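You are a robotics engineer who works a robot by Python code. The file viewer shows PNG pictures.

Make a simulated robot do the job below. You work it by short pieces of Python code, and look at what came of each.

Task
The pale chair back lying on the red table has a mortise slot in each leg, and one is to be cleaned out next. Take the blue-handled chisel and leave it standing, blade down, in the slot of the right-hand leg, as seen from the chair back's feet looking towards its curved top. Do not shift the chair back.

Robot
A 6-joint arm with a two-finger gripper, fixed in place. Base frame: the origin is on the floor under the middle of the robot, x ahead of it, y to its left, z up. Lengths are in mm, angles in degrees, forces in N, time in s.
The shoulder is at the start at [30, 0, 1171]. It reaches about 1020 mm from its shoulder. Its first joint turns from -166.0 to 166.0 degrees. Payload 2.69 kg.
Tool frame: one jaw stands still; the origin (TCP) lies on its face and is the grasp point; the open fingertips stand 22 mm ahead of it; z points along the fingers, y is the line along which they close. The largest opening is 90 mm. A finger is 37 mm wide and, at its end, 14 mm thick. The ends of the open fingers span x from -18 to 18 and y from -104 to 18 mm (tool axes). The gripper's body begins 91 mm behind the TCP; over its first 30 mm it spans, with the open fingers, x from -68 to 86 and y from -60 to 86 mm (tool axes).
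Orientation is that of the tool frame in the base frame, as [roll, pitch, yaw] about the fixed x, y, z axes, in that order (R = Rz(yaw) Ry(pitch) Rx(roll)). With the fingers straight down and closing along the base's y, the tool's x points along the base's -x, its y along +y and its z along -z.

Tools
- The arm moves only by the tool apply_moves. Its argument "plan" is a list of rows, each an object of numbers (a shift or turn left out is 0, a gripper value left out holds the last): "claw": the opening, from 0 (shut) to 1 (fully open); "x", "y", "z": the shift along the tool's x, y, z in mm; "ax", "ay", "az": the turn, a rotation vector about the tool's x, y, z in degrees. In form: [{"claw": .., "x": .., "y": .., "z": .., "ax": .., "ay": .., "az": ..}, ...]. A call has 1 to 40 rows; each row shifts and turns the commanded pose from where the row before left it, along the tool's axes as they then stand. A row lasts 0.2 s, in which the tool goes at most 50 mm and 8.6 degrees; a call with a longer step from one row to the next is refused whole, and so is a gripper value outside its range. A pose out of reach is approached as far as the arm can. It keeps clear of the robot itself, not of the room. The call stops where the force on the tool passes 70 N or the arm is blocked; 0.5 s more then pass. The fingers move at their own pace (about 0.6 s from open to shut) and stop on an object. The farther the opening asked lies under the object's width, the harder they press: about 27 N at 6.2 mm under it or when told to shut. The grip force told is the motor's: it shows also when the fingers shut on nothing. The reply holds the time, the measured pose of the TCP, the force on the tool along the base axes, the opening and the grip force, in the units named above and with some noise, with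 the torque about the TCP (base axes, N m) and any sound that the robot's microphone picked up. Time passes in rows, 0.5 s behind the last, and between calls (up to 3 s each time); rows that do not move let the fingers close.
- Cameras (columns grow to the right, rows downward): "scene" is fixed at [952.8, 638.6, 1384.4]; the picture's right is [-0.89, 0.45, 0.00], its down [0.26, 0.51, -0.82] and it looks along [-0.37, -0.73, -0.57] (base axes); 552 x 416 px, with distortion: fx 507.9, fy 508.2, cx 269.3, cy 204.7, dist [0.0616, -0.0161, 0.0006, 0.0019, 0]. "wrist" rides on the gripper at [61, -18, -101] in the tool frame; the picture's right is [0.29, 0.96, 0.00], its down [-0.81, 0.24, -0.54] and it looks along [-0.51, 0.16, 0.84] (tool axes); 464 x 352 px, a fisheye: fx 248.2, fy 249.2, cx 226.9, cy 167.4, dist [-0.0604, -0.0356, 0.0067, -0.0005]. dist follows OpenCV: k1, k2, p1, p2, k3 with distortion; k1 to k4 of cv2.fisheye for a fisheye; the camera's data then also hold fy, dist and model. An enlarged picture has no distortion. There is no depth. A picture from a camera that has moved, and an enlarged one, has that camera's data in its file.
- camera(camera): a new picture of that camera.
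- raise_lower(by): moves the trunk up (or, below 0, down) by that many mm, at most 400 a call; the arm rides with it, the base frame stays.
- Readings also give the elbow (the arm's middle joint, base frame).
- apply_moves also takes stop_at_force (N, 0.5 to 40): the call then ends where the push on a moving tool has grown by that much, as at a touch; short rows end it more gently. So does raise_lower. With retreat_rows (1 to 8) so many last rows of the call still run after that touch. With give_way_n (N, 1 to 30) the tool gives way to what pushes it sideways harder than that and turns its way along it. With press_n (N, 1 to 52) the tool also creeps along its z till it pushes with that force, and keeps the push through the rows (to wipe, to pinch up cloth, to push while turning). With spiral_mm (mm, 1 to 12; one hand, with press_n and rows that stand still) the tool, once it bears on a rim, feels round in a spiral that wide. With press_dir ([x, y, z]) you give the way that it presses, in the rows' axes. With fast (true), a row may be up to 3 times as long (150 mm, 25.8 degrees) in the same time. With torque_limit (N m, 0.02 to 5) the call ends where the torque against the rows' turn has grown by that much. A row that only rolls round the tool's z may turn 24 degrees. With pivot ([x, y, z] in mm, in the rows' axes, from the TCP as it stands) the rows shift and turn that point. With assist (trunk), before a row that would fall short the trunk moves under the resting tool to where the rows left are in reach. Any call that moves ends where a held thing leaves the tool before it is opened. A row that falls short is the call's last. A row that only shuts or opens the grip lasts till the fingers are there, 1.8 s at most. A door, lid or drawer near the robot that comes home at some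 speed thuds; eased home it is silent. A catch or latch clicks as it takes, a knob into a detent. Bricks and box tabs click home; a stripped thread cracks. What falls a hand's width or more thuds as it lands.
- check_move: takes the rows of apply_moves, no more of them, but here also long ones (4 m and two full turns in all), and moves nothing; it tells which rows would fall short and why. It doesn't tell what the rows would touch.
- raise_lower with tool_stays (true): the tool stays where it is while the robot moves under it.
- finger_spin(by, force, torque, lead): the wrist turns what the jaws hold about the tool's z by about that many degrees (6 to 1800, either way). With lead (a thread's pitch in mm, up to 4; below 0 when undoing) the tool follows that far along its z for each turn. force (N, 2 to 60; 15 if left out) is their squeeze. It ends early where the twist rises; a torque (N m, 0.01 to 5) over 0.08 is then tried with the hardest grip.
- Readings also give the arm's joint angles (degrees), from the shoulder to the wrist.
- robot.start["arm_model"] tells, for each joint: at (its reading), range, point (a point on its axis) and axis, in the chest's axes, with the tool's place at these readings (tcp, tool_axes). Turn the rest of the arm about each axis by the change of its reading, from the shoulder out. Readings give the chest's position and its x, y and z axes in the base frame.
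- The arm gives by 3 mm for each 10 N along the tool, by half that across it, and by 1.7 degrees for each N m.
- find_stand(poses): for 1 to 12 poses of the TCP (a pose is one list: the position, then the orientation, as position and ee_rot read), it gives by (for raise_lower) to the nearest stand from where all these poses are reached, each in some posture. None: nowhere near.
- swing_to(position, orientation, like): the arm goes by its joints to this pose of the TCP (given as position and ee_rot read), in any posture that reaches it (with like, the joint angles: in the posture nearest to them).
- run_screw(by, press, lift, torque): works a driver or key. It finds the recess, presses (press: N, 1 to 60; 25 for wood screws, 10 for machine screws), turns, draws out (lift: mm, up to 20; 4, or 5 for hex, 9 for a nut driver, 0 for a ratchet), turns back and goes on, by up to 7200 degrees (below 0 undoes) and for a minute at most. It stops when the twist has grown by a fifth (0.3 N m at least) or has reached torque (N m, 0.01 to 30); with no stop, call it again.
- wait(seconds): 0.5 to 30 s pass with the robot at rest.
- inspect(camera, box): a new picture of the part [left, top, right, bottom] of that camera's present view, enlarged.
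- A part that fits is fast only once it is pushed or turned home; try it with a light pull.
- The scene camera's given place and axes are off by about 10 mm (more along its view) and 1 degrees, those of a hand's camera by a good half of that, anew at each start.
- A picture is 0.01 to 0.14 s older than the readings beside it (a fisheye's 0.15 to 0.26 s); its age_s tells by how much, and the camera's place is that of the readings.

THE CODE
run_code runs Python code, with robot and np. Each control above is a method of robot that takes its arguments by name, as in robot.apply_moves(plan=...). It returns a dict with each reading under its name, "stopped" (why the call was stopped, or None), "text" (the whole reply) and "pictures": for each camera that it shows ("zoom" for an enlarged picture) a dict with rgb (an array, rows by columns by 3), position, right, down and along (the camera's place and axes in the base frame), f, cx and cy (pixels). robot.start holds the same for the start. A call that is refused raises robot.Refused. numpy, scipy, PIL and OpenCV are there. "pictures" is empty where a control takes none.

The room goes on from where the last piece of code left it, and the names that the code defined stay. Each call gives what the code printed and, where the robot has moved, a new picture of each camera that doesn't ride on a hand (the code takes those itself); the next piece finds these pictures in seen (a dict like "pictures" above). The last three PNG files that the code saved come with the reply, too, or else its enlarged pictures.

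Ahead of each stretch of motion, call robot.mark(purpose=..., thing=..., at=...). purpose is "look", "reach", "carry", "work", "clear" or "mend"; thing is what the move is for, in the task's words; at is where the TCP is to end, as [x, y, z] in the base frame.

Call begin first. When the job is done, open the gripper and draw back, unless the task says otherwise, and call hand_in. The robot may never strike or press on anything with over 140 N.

Request:
begin()

```text
The code runs in /workdir/runs/start0.
time_s: 0.0
position: [433.5, -203.5, 1083.8]
ee_rot: [180.0, -0.2, -180.0]
force: [-0.1, 0.6, 0.3]
ft_torque: [-0.02, 0.0, 0.01]
width: 89.9
gripper_force: 0.0
joint angles: [26.9, 15.9, 0.0, 117.1, 0.0, 47.0, -26.9]
elbow: [162.2, -65.6, 1552.2]
trunk travel left (down, up): [-240.0, 300.0]
chest position: [1.9, -0.6, 1171.3]
chest axes: [[1.0, 0.0002, -0.0023], [-0.0002, 1.0, 0.001], [0.0023, -0.001, 1.0]]
at 0 s; pictures: scene
```

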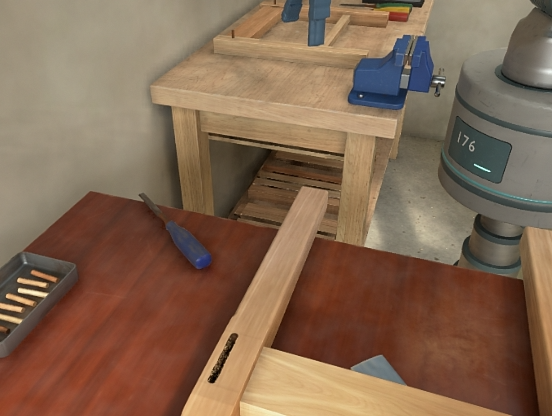

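```python
from PIL import Image
import cv2, json
print({k:v for k,v in robot.start.items() if k not in ('pictures',)})
def save(p,name,s=1):
    im=Image.fromarray(p['rgb'].astype(np.uint8))
    if s!=1: im=im.resize((int(im.width*s),int(im.height*s)),Image.LANCZOS)
    im.save(name)
r=robot.camera(camera='scene'); S0=r['pictures']['scene']; save(S0,'s0.png',2)
print({k:v for k,v in S0.items() if k!='rgb'})
r=robot.camera(camera='wrist'); W0=r['pictures']['wrist']; save(W0,'w0.png',2)
print({k:v for k,v in W0.items() if k!='rgb'})
```

```text
{'stopped': None, 'text': 'time_s: 0.0\nposition: [433.5, -203.5, 1083.8]\nee_rot: [180.0, -0.2, -180.0]\nforce: [-0.1, 0.6, 0.3]\nft_torque: [-0.02, 0.0, 0.01]\nwidth: 89.9\ngripper_force: 0.0\njoint angles: [26.9, 15.9, 0.0, 117.1, 0.0, 47.0, -26.9]\nelbow: [162.2, -65.6, 1552.2]\ntrunk travel left (down, up): [-240.0, 300.0]\nchest position: [1.9, -0.6, 1171.3]\nchest axes: [[1.0, 0.0002, -0.0023], [-0.0002, 1.0, 0.001], [0.0023, -0.001, 1.0]]', 'time_s': 0.0, 'position': [433.5, -203.5, 1083.8], 'ee_rot': [180.0, -0.2, -180.0], 'force': [-0.1, 0.6, 0.3], 'ft_torque': [-0.02, 0.0, 0.01], 'width': 89.9, 'gripper_force': 0.0, 'joint angles': [26.9, 15.9, 0.0, 117.1, 0.0, 47.0, -26.9], 'elbow': [162.2, -65.6, 1552.2], 'trunk travel left (down, up)': [-240.0, 300.0], 'chest position': [1.9, -0.6, 1171.3], 'chest axes': [[1.0, 0.0002, -0.0023], [-0.0002, 1.0, 0.001], [0.0023, -0.001, 1.0]], 'arm_model': {'at': [26.88, 15.87, 0.0, 117.09, 0.04, 46.97, -26.91], 'range': [[-164.0, 164.0], [-84.0, 118.0], [0.0, 0.0], [2.0, 147.0], [-164.0, 164.0], [-115.0, 115.0], [-172.0, 172.0]], 'point': [[27.7, 1.0, -172.4], [27.4, 1.1, 0.7], [56.8, -13.8, 117.9], [159.4, -65.8, 380.4], [261.7, -117.7, 328.0], [428.3, -202.1, 154.9], [428.6, -202.2,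 84.9]], 'axis': [[0.0023, -0.001, -1.0], [0.4521, 0.892, 0.0002], [0.0, 0.0, 0.0], [0.4521, 0.892, 0.0002], [0.6543, -0.3315, -0.6797], [0.4525, 0.8918, 0.0006], [0.0035, -0.0011, -1.0]], 'slides': [False, False, False, False, False, False, False], 'tcp': [429.1, -202.4, -83.1], 'tool_axes': [[-1.0, -0.0001, -0.0035], [-0.0001, 1.0, -0.0011], [0.0035, -0.0011, -1.0]]}}
{'position': array([ 952.8,  638.6, 1384.4]), 'right': array([-0.8929,  0.4502,  0.    ]), 'down': array([ 0.2576,  0.5108, -0.8202]), 'along': array([-0.3693, -0.7324, -0.5721]), 'f': 507.9, 'cx': 269.3, 'cy': 204.7, 'fy': 508.2, 'dist': array([ 0.0616, -0.0161,  0.0006,  0.0019,  0.    ]), 'model': 'radial', 'age_s': 0.108}
{'position': array([ 373.4, -223.8, 1184.9]), 'right': array([-2.868e-01,  9.580e-01,  6.000e-04]), 'down': array([0.8094, 0.242 , 0.5351]), 'along': array([ 0.5125,  0.154 , -0.8448]), 'f': 248.2, 'cx': 226.9, 'cy': 167.4, 'fy': 249.2, 'dist': array([-0.0604, -0.0356,  0.0067, -0.0005]), 'model': 'fisheye', 'age_s': 0.215}
at 0 s; pictures: s0.png, w0.png
```

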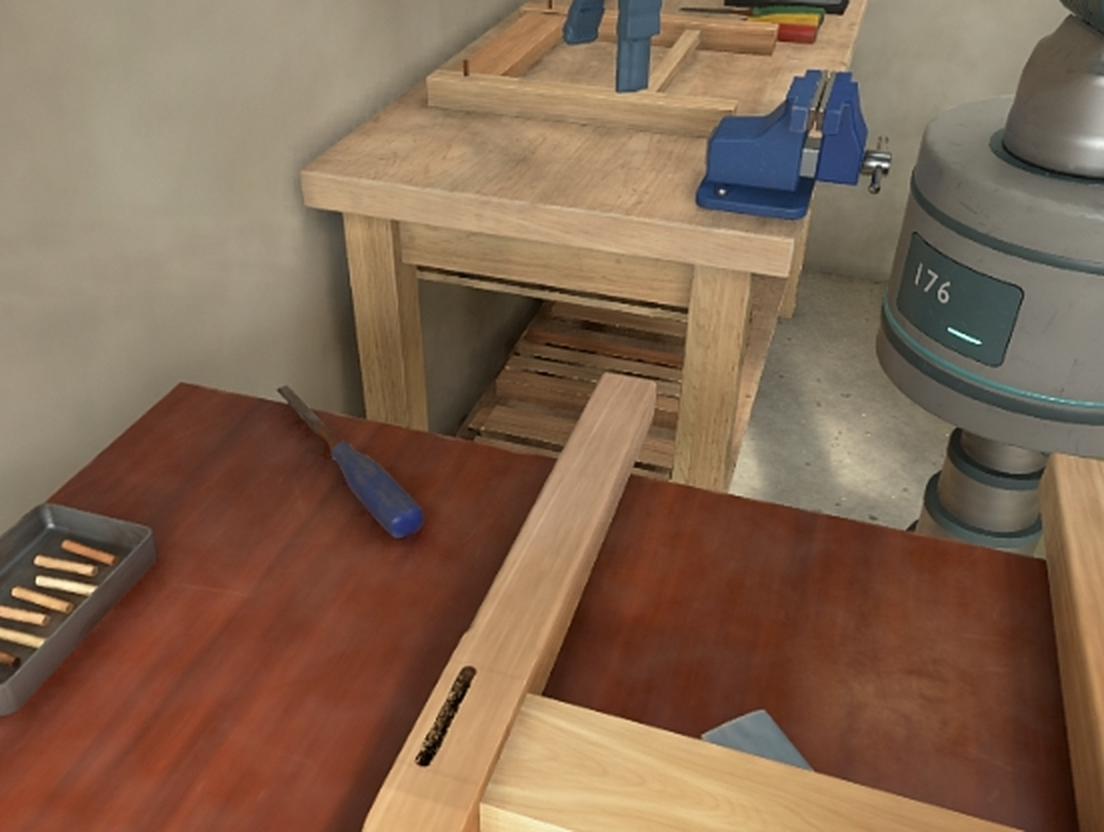

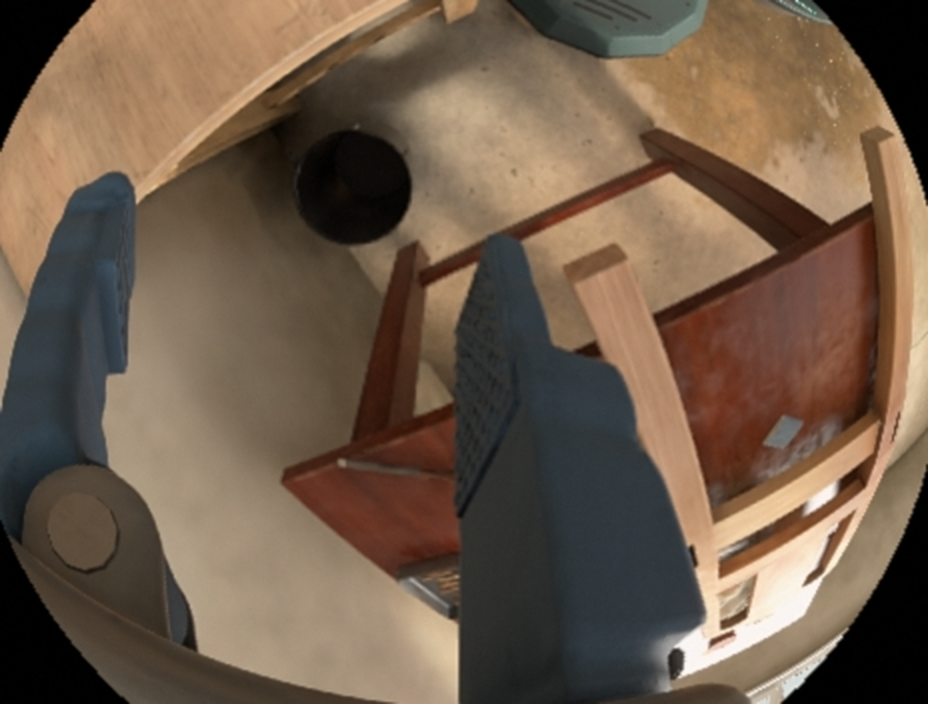

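```python
from scipy.spatial.transform import Rotation as Rot
def ray(p,u,v):
    K=np.array([[p['f'],0,p['cx']],[0,p.get('fy',p['f']),p['cy']],[0,0,1.]])
    pt=np.array([[[u,v]]],float)
    if p.get('model')=='fisheye':
        x=(u-p['cx'])/p['f']; y=(v-p['cy'])/p['fy']; td=np.hypot(x,y); k=p['dist']; th=td
        for i in range(50):
            th=th-(th*(1+k[0]*th**2+k[1]*th**4+k[2]*th**6+k[3]*th**8)-td)/(1+3*k[0]*th**2+5*k[1]*th**4+7*k[2]*th**6+9*k[3]*th**8)
        d=np.array([x/td*np.sin(th),y/td*np.sin(th),np.cos(th)]) if td>0 else np.array([0,0,1.])
    elif p.get('dist') is not None:
        n=cv2.undistortPoints(pt,K,np.array(p['dist'],float))[0,0]; d=np.array([n[0],n[1],1])
    else: d=np.array([(u-p['cx'])/p['f'],(v-p['cy'])/p.get('fy',p['f']),1])
    w=d[0]*np.array(p['right'])+d[1]*np.array(p['down'])+d[2]*np.array(p['along'])
    return np.array(p['position'],float),w/np.linalg.norm(w)
def proj(p,X):
    d=np.array(X,float)-p['position']; c=np.array([d@p['right'],d@p['down'],d@p['along']])
    fy=p.get('fy',p['f'])
    if p.get('model')=='fisheye':
        r=np.hypot(c[0],c[1]); th=np.arctan2(r,c[2]);k=p['dist']
        td=th*(1+k[0]*th**2+k[1]*th**4+k[2]*th**6+k[3]*th**8)
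        return np.array([p['cx']+p['f']*td*c[0]/r,p['cy']+fy*td*c[1]/r])
    K=np.array([[p['f'],0,p['cx']],[0,fy,p['cy']],[0,0,1.]])
    dist=np.array(p['dist'],float) if p.get('dist') is not None else np.zeros(5)
    return cv2.projectPoints(c.reshape(1,1,3),np.zeros(3),np.zeros(3),K,dist)[0].ravel()
def onz(p,u,v,z):
    o,d=ray(p,u,v); return o+d*(z-o[2])/d[2]
def tri(*rs):
    A=np.zeros((3,3));b=np.zeros(3)
    for o,d in rs:
        M=np.eye(3)-np.outer(d,d);A+=M;b+=M@o
    X=np.linalg.solve(A,b)
    return X.round(1),[round(float(np.linalg.norm(np.cross(X-o,d))),1) for o,d in rs]
print('table corner',tri(ray(S0,90,191),ray(W0,141.5,236)))
print('chisel tip',tri(ray(S0,141,193.5),ray(W0,170,231.5)))
print('foot a',tri(ray(S0,302,186.5),ray(W0,286,141)))
print('foot b',tri(ray(S0,328,190),ray(W0,313,130)))
Z={}
for n,box in dict(ch=[125,180,225,280],sl=[180,315,280,405]).items():
    r=robot.inspect(camera='scene',box=box); Z[n]=r['pictures']['zoom']; save(Z[n],f'z_{n}.png'); print(Z[n]['rgb'].shape,{k:v for k,v in Z[n].items() if k!='rgb'})
r=robot.inspect(camera='wrist',box=[270,50,464,352]); Z['w']=r['pictures']['zoom']; save(Z['w'],'z_w.png')
```

```text
table corner (array([ 880.4, -306.5,  796.5]), [12.9, 12.9])
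chisel tip (array([ 797.9, -231.8,  817.9]), [4.0, 4.0])
foot a (array([511.8, -86.1, 838. ]), [2.7, 2.7])
foot b (array([476.7, -50.6, 840.6]), [0.4, 0.4])
(417, 552, 3) {'position': array([ 952.8,  638.6, 1384.4]), 'right': array([-0.8929,  0.4502,  0.    ]), 'down': array([ 0.2576,  0.5108, -0.8202]), 'along': array([-0.3693, -0.7324, -0.5721]), 'f': 2122.7, 'cx': 668.9, 'cy': 103.0, 'age_s': 0.108}
(417, 552, 3) {'position': array([ 952.8,  638.6, 1384.4]), 'right': array([-0.8929,  0.4502,  0.    ]), 'down': array([ 0.2576,  0.5108, -0.8202]), 'along': array([-0.3693, -0.7324, -0.5721]), 'f': 2393.2, 'cx': 460.6, 'cy': -517.1, 'age_s': 0.108}
at 0 s; pictures: z_ch.png, z_sl.png, z_w.png
```

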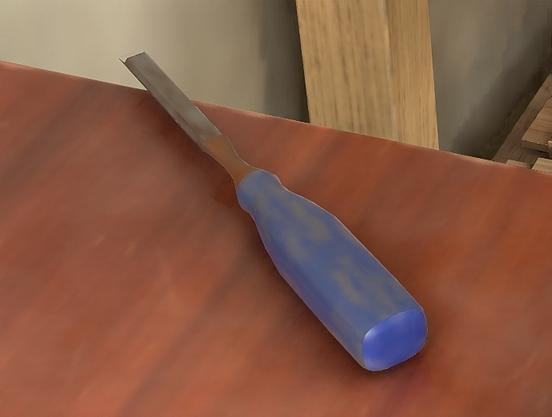

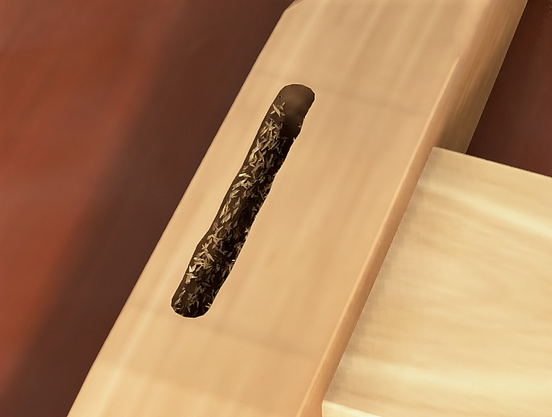

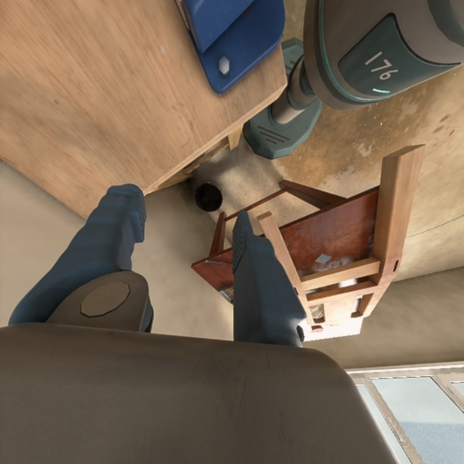

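```python
for z in (780,800,820):
    print(z,'tip',onz(Z['ch'],132,57,z+12).round(),'neck',onz(Z['ch'],255,185,z+12).round(),'butt',onz(Z['ch'],395,340,z+12).round(),'corner',onz(S0,90,191,z).round(),'edge',onz(S0,522,279,z).round())
for z in (840,860,880):
    print(z,onz(Z['sl'],298,86,z).round(),onz(Z['sl'],187,317,z).round())
print({k:v for k,v in Z['w'].items() if k!='rgb'})
for n,box in dict(a=[130,200,240,310],b=[270,100,380,210],c=[330,180,464,330]).items():
    r=robot.inspect(camera='wrist',box=box); Z[n]=r['pictures']['zoom']; save(Z[n],f'z_{n}.png',1.5); print(Z[n]['rgb'].shape,{k:v for k,v in Z[n].items() if k!='rgb'})
```

```text
780 tip [ 794. -278.  792.] neck [ 771. -147.  792.] butt [752. -16. 792.] corner [ 884. -355.  780.] edge [279. 254. 780.]
800 tip [ 799. -247.  812.] neck [ 777. -120.  812.] butt [758.   6. 812.] corner [ 886. -322.  800.] edge [302. 267. 800.]
820 tip [ 804. -216.  832.] neck [783. -94. 832.] butt [765.  28. 832.] corner [ 888. -289.  820.] edge [324. 279. 820.]
840 [782. 195. 840.] [840. 254. 840.]
860 [789. 212. 860.] [844. 268. 860.]
880 [795. 228. 880.] [848. 282. 880.]
{'position': array([ 373.4, -223.8, 1184.9]), 'right': array([-2.868e-01,  9.580e-01,  6.000e-04]), 'down': array([0.8094, 0.242 , 0.5351]), 'along': array([ 0.5125,  0.154 , -0.8448]), 'f': 108.2, 'cx': 231.8, 'cy': 231.8, 'age_s': 0.215}
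(464, 464, 3) {'position': array([ 373.4, -223.8, 1184.9]), 'right': array([-2.868e-01,  9.580e-01,  6.000e-04]), 'down': array([0.8094, 0.242 , 0.5351]), 'along': array([ 0.5125,  0.154 , -0.8448]), 'f': 779.1, 'cx': 401.2, 'cy': -102.8, 'age_s': 0.215}
(464, 464, 3) {'position': array([ 373.4, -223.8, 1184.9]), 'right': array([-2.868e-01,  9.580e-01,  6.000e-04]), 'down': array([0.8094, 0.242 , 0.5351]), 'along': array([ 0.5125,  0.154 , -0.8448]), 'f': 779.8, 'cx': -137.4, 'cy': 282.5, 'age_s': 0.215}
(464, 464, 3) {'position': array([ 373.4, -223.8, 1184.9]), 'right': array([-2.868e-01,  9.580e-01,  6.000e-04]), 'down': array([0.8094, 0.242 , 0.5351]), 'along': array([ 0.5125,  0.154 , -0.8448]), 'f': 222.0, 'cx': -12.2, 'cy': -12.2, 'age_s': 0.215}
at 0 s; pictures: z_a.png, z_b.png, z_c.png
```

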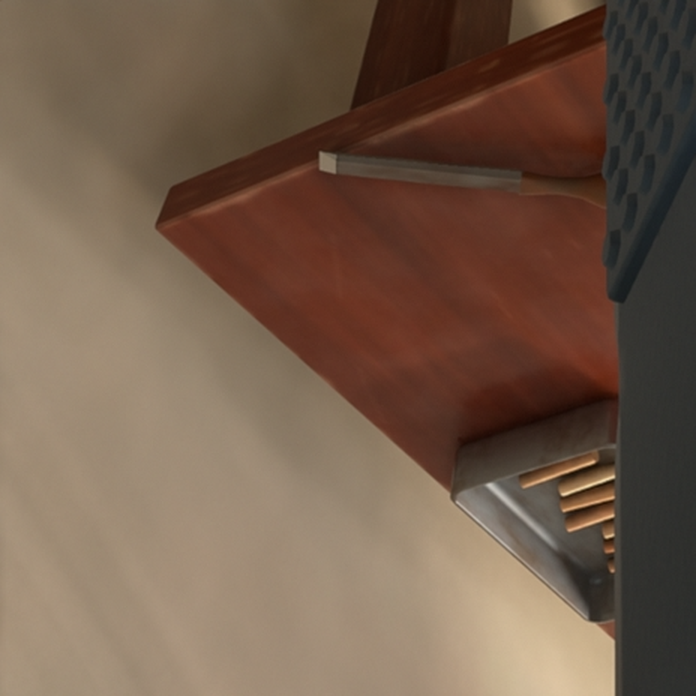

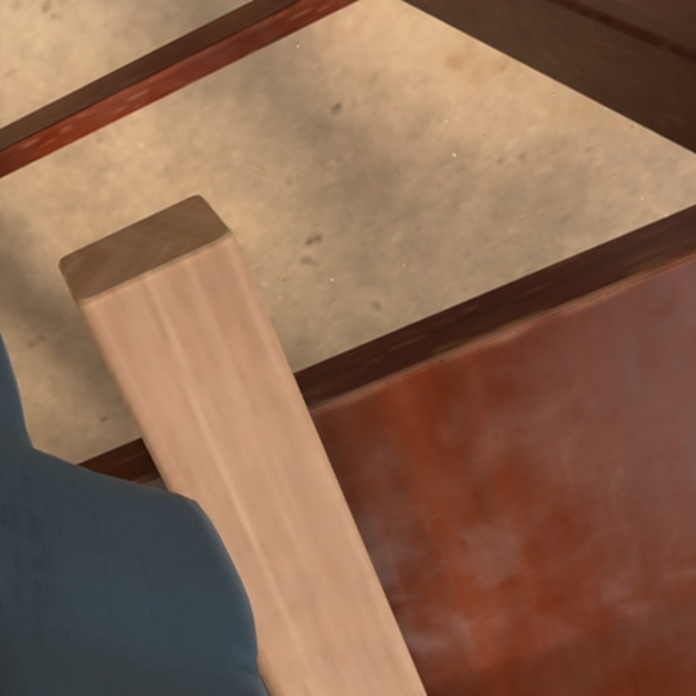

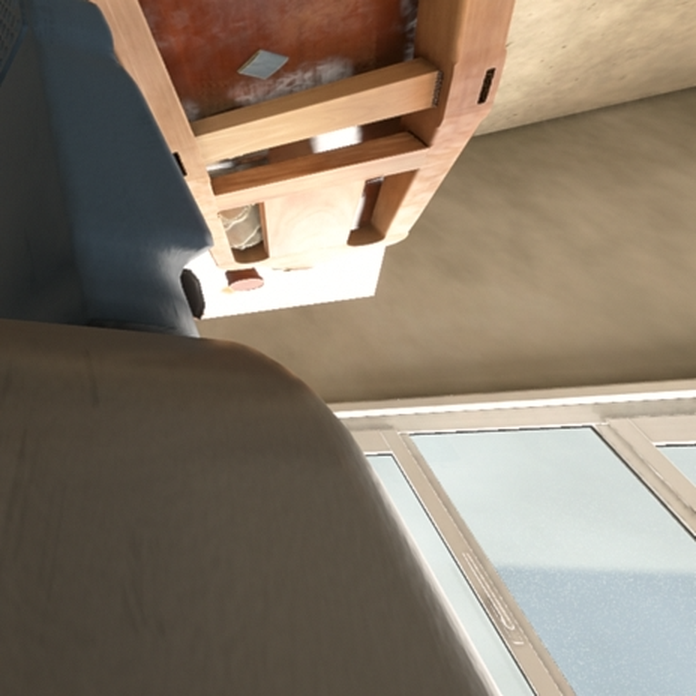

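```python
for n,box in dict(tip=[130,185,180,235],han=[158,212,222,276],foot=[290,175,340,215],cor=[70,175,120,215],slot=[190,325,260,392]).items():
    r=robot.inspect(camera='scene',box=box); Z[n]=r['pictures']['zoom']
save(Z['tip'],'z1.png',1.5);save(Z['han'],'z2.png',1.5);save(Z['slot'],'z3.png',1.5)
a=Z['a']
for z in (805,815):
  print([onz(a,u/1.5,v/1.5,z).round(1) for u,v in [(319,151),(320,170),(521,172),(521,193)]])
print(tri(ray(a,157/1.5,227/1.5),ray(S0,90,191)))
print(tri(ray(a,319/1.5,151/1.5),ray(Z['ch'],143,52)))
print(tri(ray(a,320/1.5,170/1.5),ray(Z['ch'],120,58)))
print(tri(ray(a,521/1.5,184/1.5),ray(Z['ch'],213,139)))
b=Z['b']
print(tri(ray(b,80/1.5,303/1.5),ray(S0,302,186.5)))
print(tri(ray(b,232/1.5,233/1.5),ray(S0,328,190)))
c=Z['c']
print(tri(ray(c,176/1.5,153/1.5),ray(Z['sl'],298,86)))
print(tri(ray(c,185/1.5,176/1.5),ray(Z['sl'],187,317)))
```

```text
[array([ 800.8, -231.7,  805. ]), array([ 813.1, -229.2,  805. ]), array([ 787.6, -139. ,  805. ]), array([ 801.5, -135.4,  805. ])]
[array([ 789.5, -231.5,  815. ]), array([ 801.6, -229. ,  815. ]), array([ 776.7, -141.2,  815. ]), array([ 790.2, -137.7,  815. ])]
(array([ 884.2, -302.4,  805.3]), [6.5, 6.5])
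(array([ 792.7, -233.8,  817.2]), [4.4, 4.4])
(array([ 804.1, -231.5,  818.2]), [4.8, 4.8])
(array([ 784. , -142.8,  821.3]), [5.3, 5.3])
(array([513.1, -85.2, 839. ]), [2.1, 2.1])
(array([475.7, -49.9, 840.7]), [1.7, 1.7])
(array([790.6, 228.5, 876.7]), [4.5, 4.5])
(array([845.2, 283.6, 877.7]), [3.8, 3.8])
at 0 s; pictures: z1.png, z2.png, z3.png
```

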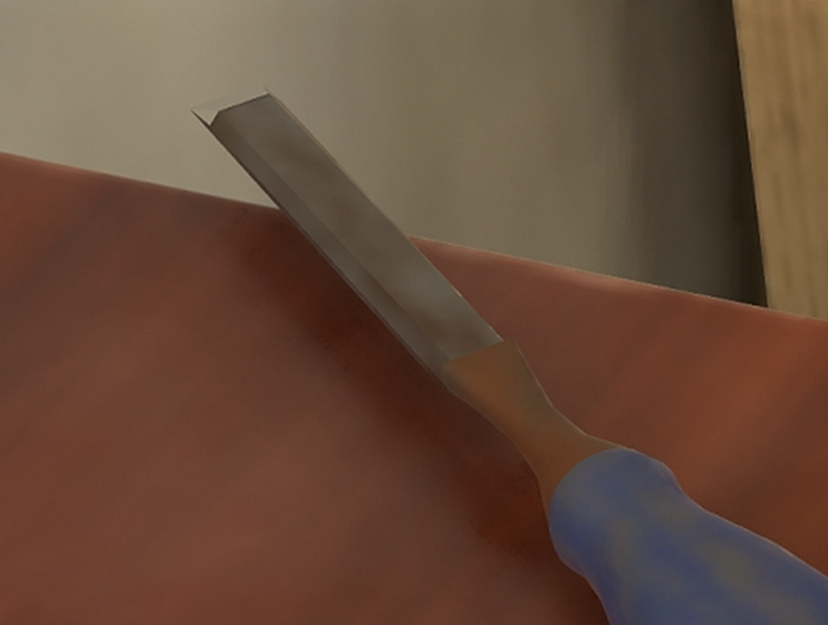

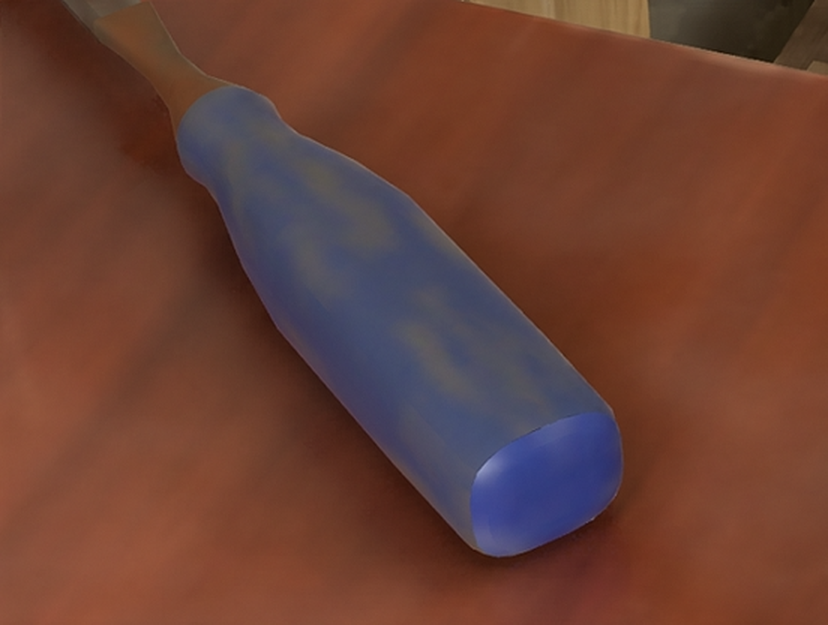

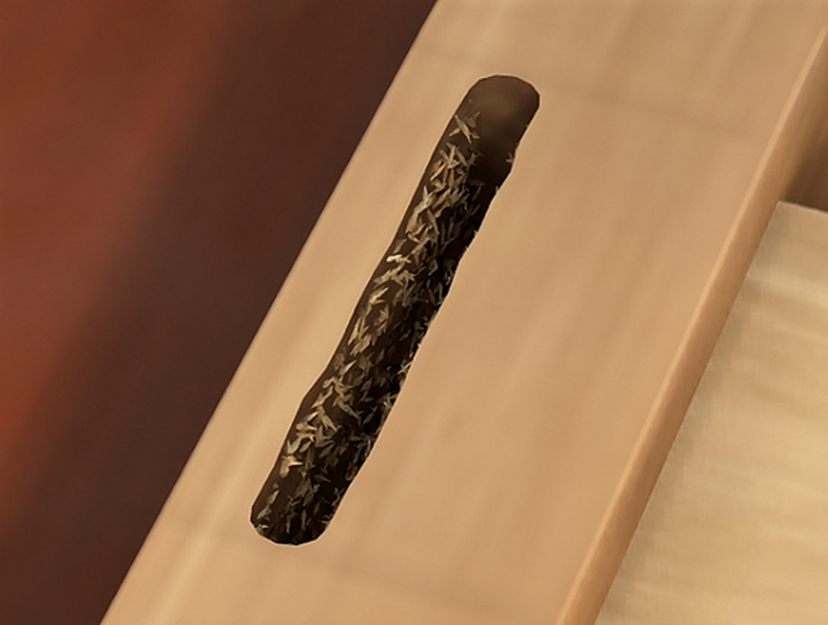

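```python
from scipy.spatial.transform import Slerp
def RofE(e): return Rot.from_euler('xyz',e,degrees=True)
def Rxz(x,z):
    z=np.array(z,float);z/=np.linalg.norm(z);x=np.array(x,float);x=x-z*(x@z);x/=np.linalg.norm(x)
    return Rot.from_matrix(np.c_[x,np.cross(z,x),z])
def state():
    r=robot.camera(camera='wrist'); return r
def rows_from(poses,claws=None):
    rows=[]
    for i in range(1,len(poses)):
        p0,R0=poses[i-1];p1,R1=poses[i]
        d=R0.inv().apply(p1-p0); a=np.degrees((R0.inv()*R1).as_rotvec())
        row=dict(x=float(d[0]),y=float(d[1]),z=float(d[2]),ax=float(a[0]),ay=float(a[1]),az=float(a[2]))
        if claws is not None and claws[i-1] is not None: row['claw']=float(claws[i-1])
        rows.append(row)
    return rows
def ease(n):
    t=np.linspace(0,1,n+1); return 0.6*(3*t**2-2*t**3)+0.4*t
def line(p0,R0,p1,R1,v=35,w=7,n=None):
    p0=np.array(p0,float);p1=np.array(p1,float)
    ang=np.degrees((R0.inv()*R1).magnitude())
    if n is None: n=int(max(2,np.ceil(1.3*np.linalg.norm(p1-p0)/v),np.ceil(1.3*ang/w)))
    s=ease(n); sl=Slerp([0,1],Rot.concatenate([R0,R1]))
    return [(p0+(p1-p0)*k,sl(min(1,k))) for k in s]
r=state(); print(r.keys()); print(r['text'])
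P=np.array(robot.start['position']);R=RofE(robot.start['ee_rot'])
ax=np.array([0.148,-0.989,0]); Rg=Rxz(-ax,[0,0,-1]); yg=Rg.apply([0,1,0])
G=np.array([761,15,818])+ax*55
pre=G+yg*25; pre[2]=915
print(pre,Rg.as_euler('xyz',degrees=True))
poses=line(P,R,pre,Rg); rows=rows_from(poses); print(len(rows))
print(robot.check_move(plan=rows+[dict(z=45),dict(z=42)])['text'])
Rf=Rxz([0,0,1],[0.71,-0.70,0])
print(robot.find_stand(poses=[list(pre)+list(Rg.as_euler('xyz',degrees=True)),[pre[0],pre[1],830]+list(Rg.as_euler('xyz',degrees=True)),[808,244,1100]+list(Rf.as_euler('xyz',degrees=True)),[808,244,1040]+list(Rf.as_euler('xyz',degrees=True))])['text'])
```

```text
dict_keys(['stopped', 'text', 'taken', 'pictures'])
taken
[793.86469094 -35.69504625 915.        ] [180.          0.         98.5109342]
17
every row is in reach
by: None
at 0 s; pictures: scene
```

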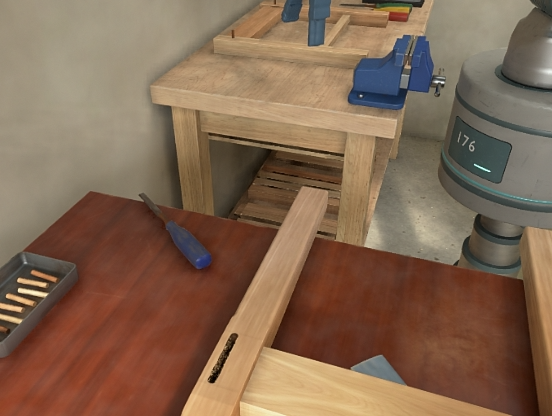

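```python
import warnings; warnings.filterwarnings('ignore')
from scipy.optimize import least_squares
AM=robot.start['arm_model']; CH=np.array(robot.start['chest position']); CA=np.array(robot.start['chest axes']).T
def fk(q,dz=0):
    Rm=np.eye(3);t=np.zeros(3)
    for i in range(7):
        a=np.array(AM['axis'][i]);
        if not a.any(): continue
        Ri=Rot.from_rotvec(a/np.linalg.norm(a)*np.radians(q[i]-AM['at'][i])).as_matrix();pt=np.array(AM['point'][i])
        t=t+Rm@(pt-Ri@pt);Rm=Rm@Ri
    return CH+[0,0,dz]+CA@(Rm@np.array(AM['tcp'])+t),Rot.from_matrix(CA@Rm@np.array(AM['tool_axes']).T)
idx=[0,1,3,4,5,6]
def ik(p,R,q0,dz=0):
    def f(x):
        q=np.zeros(7);q[idx]=x;pp,RR=fk(q,dz);return np.r_[pp-p,300*(R.inv()*RR).as_rotvec()]
    rg=np.array(AM['range'])[idx]
    s=least_squares(f,np.clip(np.array(q0)[idx],rg[:,0]+.01,rg[:,1]-.01),bounds=(rg[:,0],rg[:,1]));q=np.zeros(7);q[idx]=s.x
    return q,np.linalg.norm(s.fun)
q=np.array(AM['at'])
for p_,R_ in poses: q,e=ik(p_,R_,q)
print(q.round(),e); qg,e=ik(np.r_[pre[:2],830],Rg,q); print(qg.round(),e)
rng=np.random.default_rng(0)
def allik(p,R,dz=0):
    out=[]
    for k in range(20):
        q0=np.array([-20,45,0,70,rng.uniform(-160,160),rng.uniform(-110,110),rng.uniform(-170,170)])
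        q,e=ik(np.array(p,float),R,q0,dz)
        if e<1 and not any(np.abs(q-o).max()<3 for o in out): out.append(q.round())
    return out
for zz in (1100,1040):
    print(zz,allik([808,244,zz],Rf))
    print(robot.find_stand(poses=[[808,244,zz]+list(Rf.as_euler('xyz',degrees=True))])['text'])
print(Rf.as_euler('xyz',degrees=True))
for zz in (915,830): print(robot.find_stand(poses=[[pre[0],pre[1],zz]+list(Rg.as_euler('xyz',degrees=True))])['text'])
```

```text
[ 3. 74.  0. 36.  0. 70. 79.] 3.852249525724664e-12
[ 3. 83.  0. 31.  0. 66. 79.] 3.097109381816657e-13
1100 [array([-34.,  71.,   0.,  51.,  84., -80., 123.]), array([-34.,  71.,   0.,  51., -96.,  80., -57.])]
by: 0.0
1040 [array([-34.,  78.,   0.,  47.,  83., -81., 125.]), array([-34.,  77.,   0.,  47., -97.,  81., -55.])]
by: -100.0
[135.40634623 -90.           0.        ]
by: None
by: None
at 0 s; pictures: scene
```

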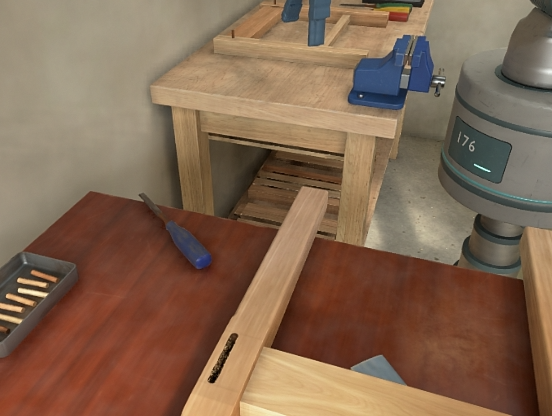

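```python
robot.mark(purpose='reach',thing='blue-handled chisel',at=[float(pre[0]),float(pre[1]),831.0])
rows=rows_from(poses,[0.7]*len(poses))
r=robot.apply_moves(plan=rows); print(r['text']); L=r
Pc,Rc=poses[-1]
W1=robot.camera(camera='wrist')['pictures']['wrist']; save(W1,'w1.png',2); print({k:v for k,v in W1.items() if k!='rgb'}); L1=r
```

```text
time_s: 4.5
position: [793.9, -35.7, 917.2]
ee_rot: [180.0, 0.0, 98.5]
force: [-0.4, 0.5, 0.7]
ft_torque: [-0.02, 0.01, 0.01]
width: 62.9
gripper_force: 0.1
joint angles: [2.6, 71.6, 0.0, 40.0, -0.1, 68.1, 79.0]
elbow: [427.3, -18.3, 1261.5]
joints allow a turn about the tool's z of: [90.0, -250.0]
trunk travel left (down, up): [-240.0, 300.0]
chest position: [4.1, 0.8, 1170.2]
chest axes: [[1.0, 0.0, -0.0045], [0.0, 1.0, 0.0002], [0.0045, -0.0002, 1.0]]
{'position': array([ 768.1,   21.9, 1018.3]), 'right': array([ 0.9051,  0.4252, -0.0016]), 'down': array([ 0.3595, -0.7631,  0.5371]), 'along': array([ 0.2272, -0.4867, -0.8435]), 'f': 248.2, 'cx': 226.9, 'cy': 167.4, 'fy': 249.2, 'dist': array([-0.0604, -0.0356,  0.0067, -0.0005]), 'model': 'fisheye', 'age_s': 0.214}
at 5 s; pictures: scene, w1.png
```

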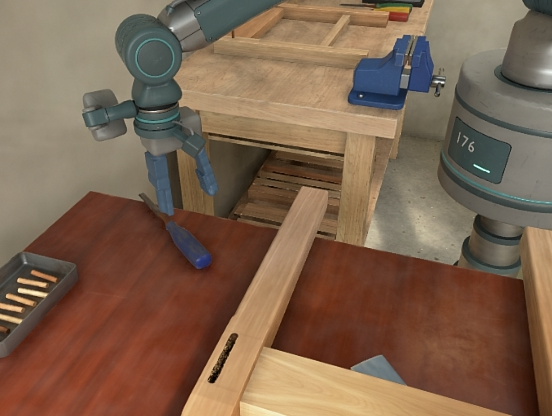

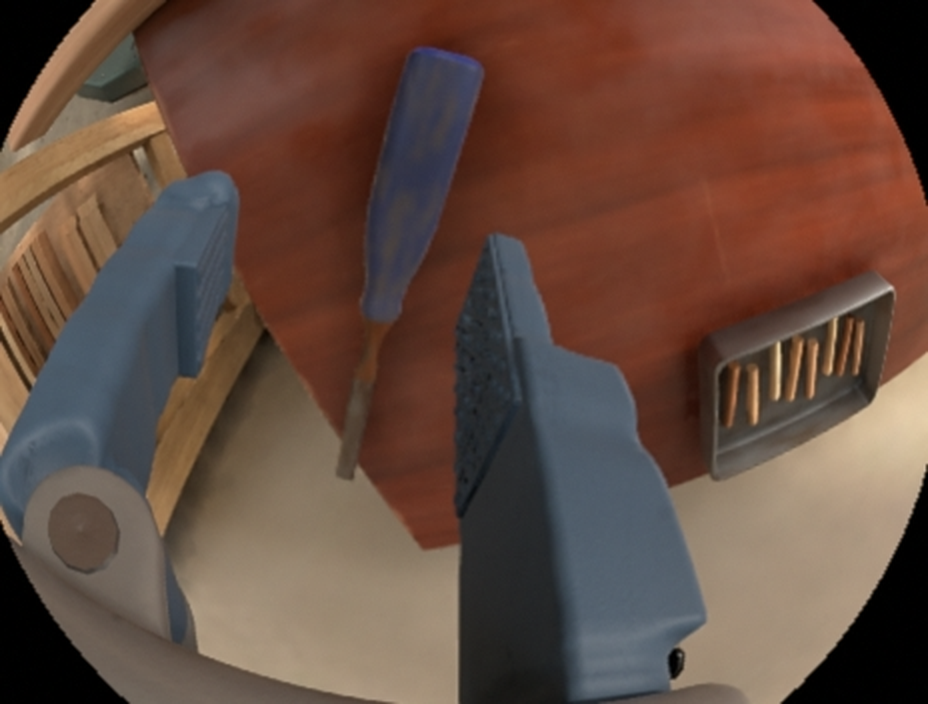

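```python
def zoom(cam,box,n,s=1.5):
    r=robot.inspect(camera=cam,box=box); Z[n]=r['pictures']['zoom']; save(Z[n],f'z_{n}.png',s); print(n,Z[n]['rgb'].shape,Z[n]['f'],Z[n]['cx'],Z[n]['cy'],Z[n]['position']); return Z[n]
zoom('wrist',[135,15,285,165],'h1',2);zoom('wrist',[120,150,250,280],'t1',2);zoom('scene',[125,140,245,275],'s1',2)
```

```text
h1 (464, 464, 3) 592.4 288.8 469.7 [ 768.1   21.9 1018.3]
t1 (464, 464, 3) 748.3 387.5 56.7 [ 768.1   21.9 1018.3]
s1 (417, 552, 3) 1572.9 536.2 199.9 [ 952.8  638.6 1384.4]
at 5 s; pictures: z_h1.png, z_t1.png, z_s1.png
```

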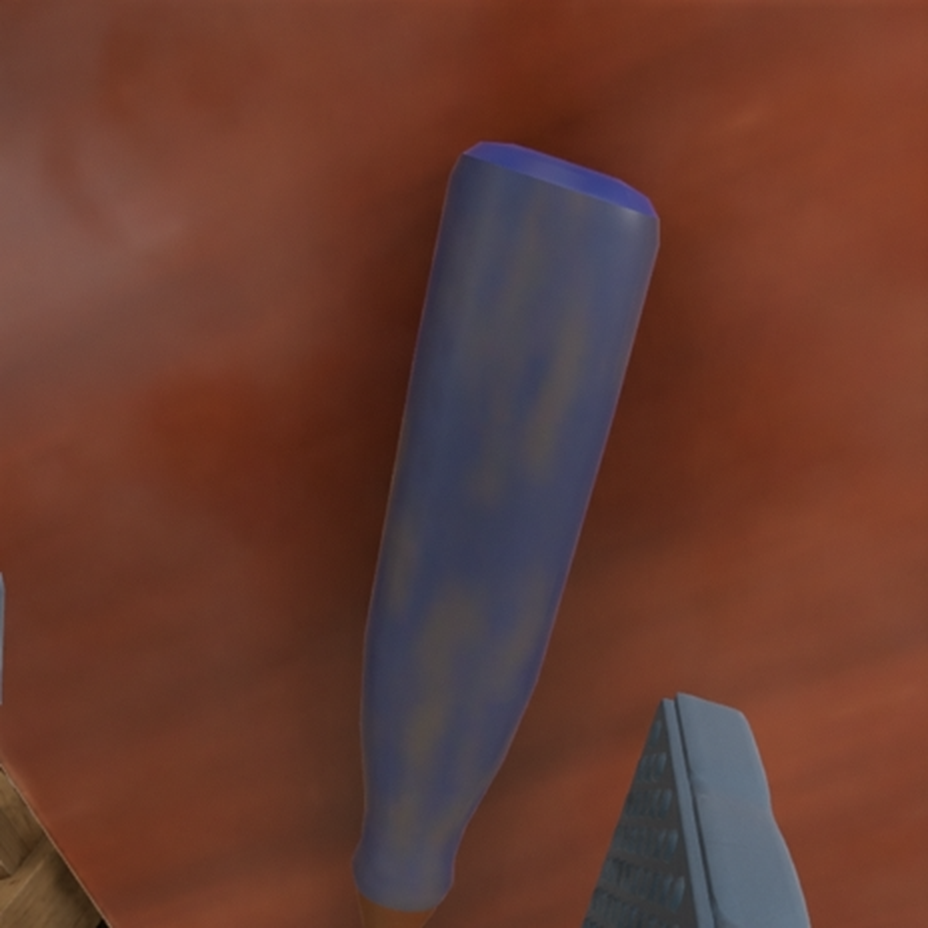

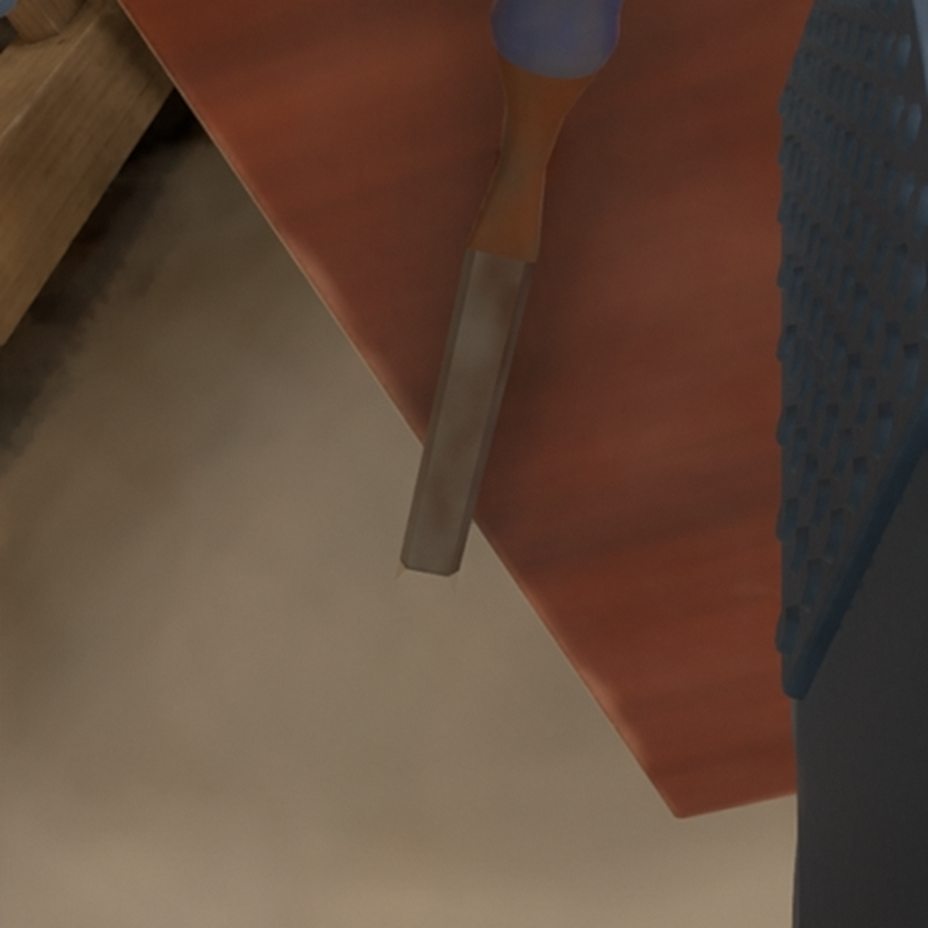

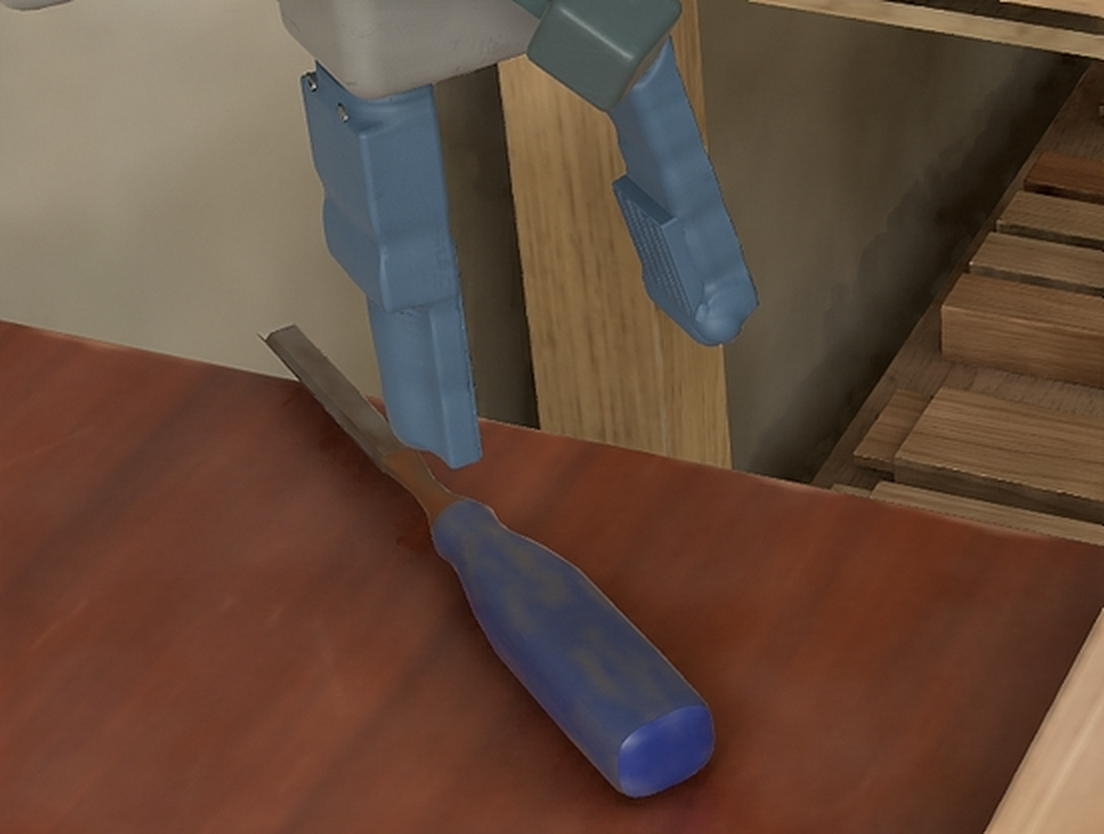

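```python
t1=Z['t1'];h1=Z['h1'];tp=Z['tip']
def rr(p,u,v,s): return ray(p,(u+.5)/s-.5,(v+.5)/s-.5)
F={'tipA':[(a,319,151,1.5),(t1,396,580,2),(tp,265,86,1.5)],
'tipB':[(a,320,170,1.5),(t1,455,589,2),(tp,191,109,1.5)],
'shA':[(a,521,171,1.5),(t1,468,249,2),(tp,514,340,1.5)],
'shB':[(a,521,194,1.5),(t1,537,263,2),(tp,441,378,1.5)],
'corner':[(a,156,227,1.5),(t1,678,819,2),(S0,180,382,2)]}
for k,v in F.items():
    print(k,tri(rr(*v[0]),rr(*v[1])),tri(rr(*v[1]),rr(*v[2])),tri(*[rr(*x) for x in v]))
for z in (812,818,824):
    pts=np.array([onz(h1,u/2,v/2,z) for u,v in [(452,175),(659,240),(366,630),(537,685),(353,868),(454,880),(560,175)]])
    print(z); print(pts.round(1)); print(Rc.inv().apply(pts-np.array(L1['position'])).round(1))
    pts=np.array([onz(t1,u/2,v/2,z-1) for u,v in [(396,580),(455,589),(468,249),(537,263)]]);print(Rc.inv().apply(pts-np.array(L1['position'])).round(1))
# fixed finger corner in tool frame
for u,v in [(664,699),(679,693),(745,713)]:
    o,d=ray(h1,u/2,v/2);o=Rc.inv().apply(o-np.array(L1['position']));d=Rc.inv().apply(d);print(o+d*(22-o[2])/d[2])
for u,v in [(785,690),(780,530),(780,100)]:
    o,d=ray(t1,u/2,v/2);o=Rc.inv().apply(o-np.array(L1['position']));d=Rc.inv().apply(d);print(o+d*(0-o[1])/d[1])
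print(proj(Z['s1'],np.array(L1['position'])+Rc.apply([18,0,22]))*2)
```

```text
tipA (array([ 800.3, -233. ,  808.5]), [2.7, 2.7]) (array([ 799.1, -205. ,  837.9]), [3.3, 3.3]) (array([ 796.5, -232.9,  815.4]), [5.2, 5.8, 7.0])
tipB (array([ 812.2, -230.4,  808.7]), [2.5, 2.5]) (array([ 810.3, -206.7,  835.4]), [3.9, 3.9]) (array([ 808.6, -230.4,  815.7]), [5.4, 5.6, 7.4])
shA (array([ 784.9, -142.3,  810.7]), [3.7, 3.7]) (array([ 785.4, -122.9,  840.4]), [1.1, 1.1]) (array([ 781.7, -143.1,  818.3]), [6.6, 5.7, 7.0])
shB (array([ 796.8, -138.7,  813.1]), [3.2, 3.2]) (array([ 796.4, -124.7,  835.9]), [1.1, 1.1]) (array([ 794. , -139.3,  819.4]), [5.7, 4.6, 5.7])
corner (array([ 892. , -302.3,  796.1]), [3.2, 3.2]) (array([ 887.9, -289.4,  814.4]), [5.3, 5.3]) (array([ 888. , -301.8,  803.4]), [6.6, 5.3, 8.3])
812
[[ 750.6   15.1  812. ]
 [ 781.8   20.7  812. ]
 [ 762.2  -54.3  812. ]
 [ 793.7  -50.7  812. ]
 [ 776.1 -100.9  812. ]
 [ 795.3  -94.9  812. ]
 [ 764.9   21.8  812. ]]
[[ 56.6 -35.3 105.2]
 [ 57.5  -3.6 105.2]
 [-13.7 -34.1 105.2]
 [-14.8  -2.4 105.2]
 [-61.9 -27.3 105.2]
 [-58.8  -7.4 105.2]
 [ 61.1 -20.1 105.2]]
[[-196.8  -21.4  106.2]
 [-196.    -9.3  106.2]
 [-108.   -22.7  106.2]
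 [-107.6  -10.5  106.2]]
818
[[751.2  15.3 818. ]
 [781.4  20.7 818. ]
 [762.3 -52.1 818. ]
 [793.  -48.6 818. ]
 [775.9 -97.4 818. ]
 [794.5 -91.5 818. ]
 [765.   21.8 818. ]]
[[ 56.7 -34.7  99.2]
 [ 57.6  -4.   99.2]
 [-11.6 -33.6  99.2]
 [-12.6  -2.8  99.2]
 [-58.3 -27.   99.2]
 [-55.3  -7.7  99.2]
 [ 61.1 -20.   99.2]]
[[-189.3  -21.3  100.2]
 [-188.6   -9.5  100.2]
 [-103.1  -22.5  100.2]
 [-102.7  -10.7  100.2]]
824
[[751.7  15.5 824. ]
 [781.   20.7 824. ]
 [762.5 -49.9 824. ]
 [792.2 -46.5 824. ]
 [775.6 -93.8 824. ]
 [793.7 -88.1 824. ]
 [765.1  21.8 824. ]]
[[ 56.8 -34.2  93.2]
 [ 57.7  -4.4  93.2]
 [ -9.4 -33.2  93.2]
 [-10.4  -3.3  93.2]
 [-54.7 -26.7  93.2]
 [-51.8  -7.9  93.2]
 [ 61.1 -19.9  93.2]]
[[-181.9  -21.1   94.2]
 [-181.1   -9.8   94.2]
 [ -98.2  -22.4   94.2]
 [ -97.8  -10.9   94.2]]
[18.12116579  5.40462177 22.        ]
[19.23821352  6.74501119 22.        ]
[19.14659135 14.44503775 22.        ]
[  5.32271956   0.         -58.26971435]
[  4.58548533   0.         -48.31665485]
[ 4.75977916  0.         -7.31826681]
[492.23260094 492.92000114]
at 5 s; pictures: none, as the robot has not moved
```

```python
zoom('wrist',[170,105,330,265],'f1',2.5);zoom('wrist',[335,125,455,245],'tray1',2);zoom('scene',[0,245,90,365],'trays',2)
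```

```text
f1 (464, 464, 3) 633.0 158.4 175.8 [ 768.1   21.9 1018.3]
tray1 (464, 464, 3) 341.6 -161.8 178.4 [ 768.1   21.9 1018.3]
trays (417, 552, 3) 1785.9 981.5 -139.4 [ 952.8  638.6 1384.4]
at 5 s; pictures: z_f1.png, z_tray1.png, z_trays.png
```

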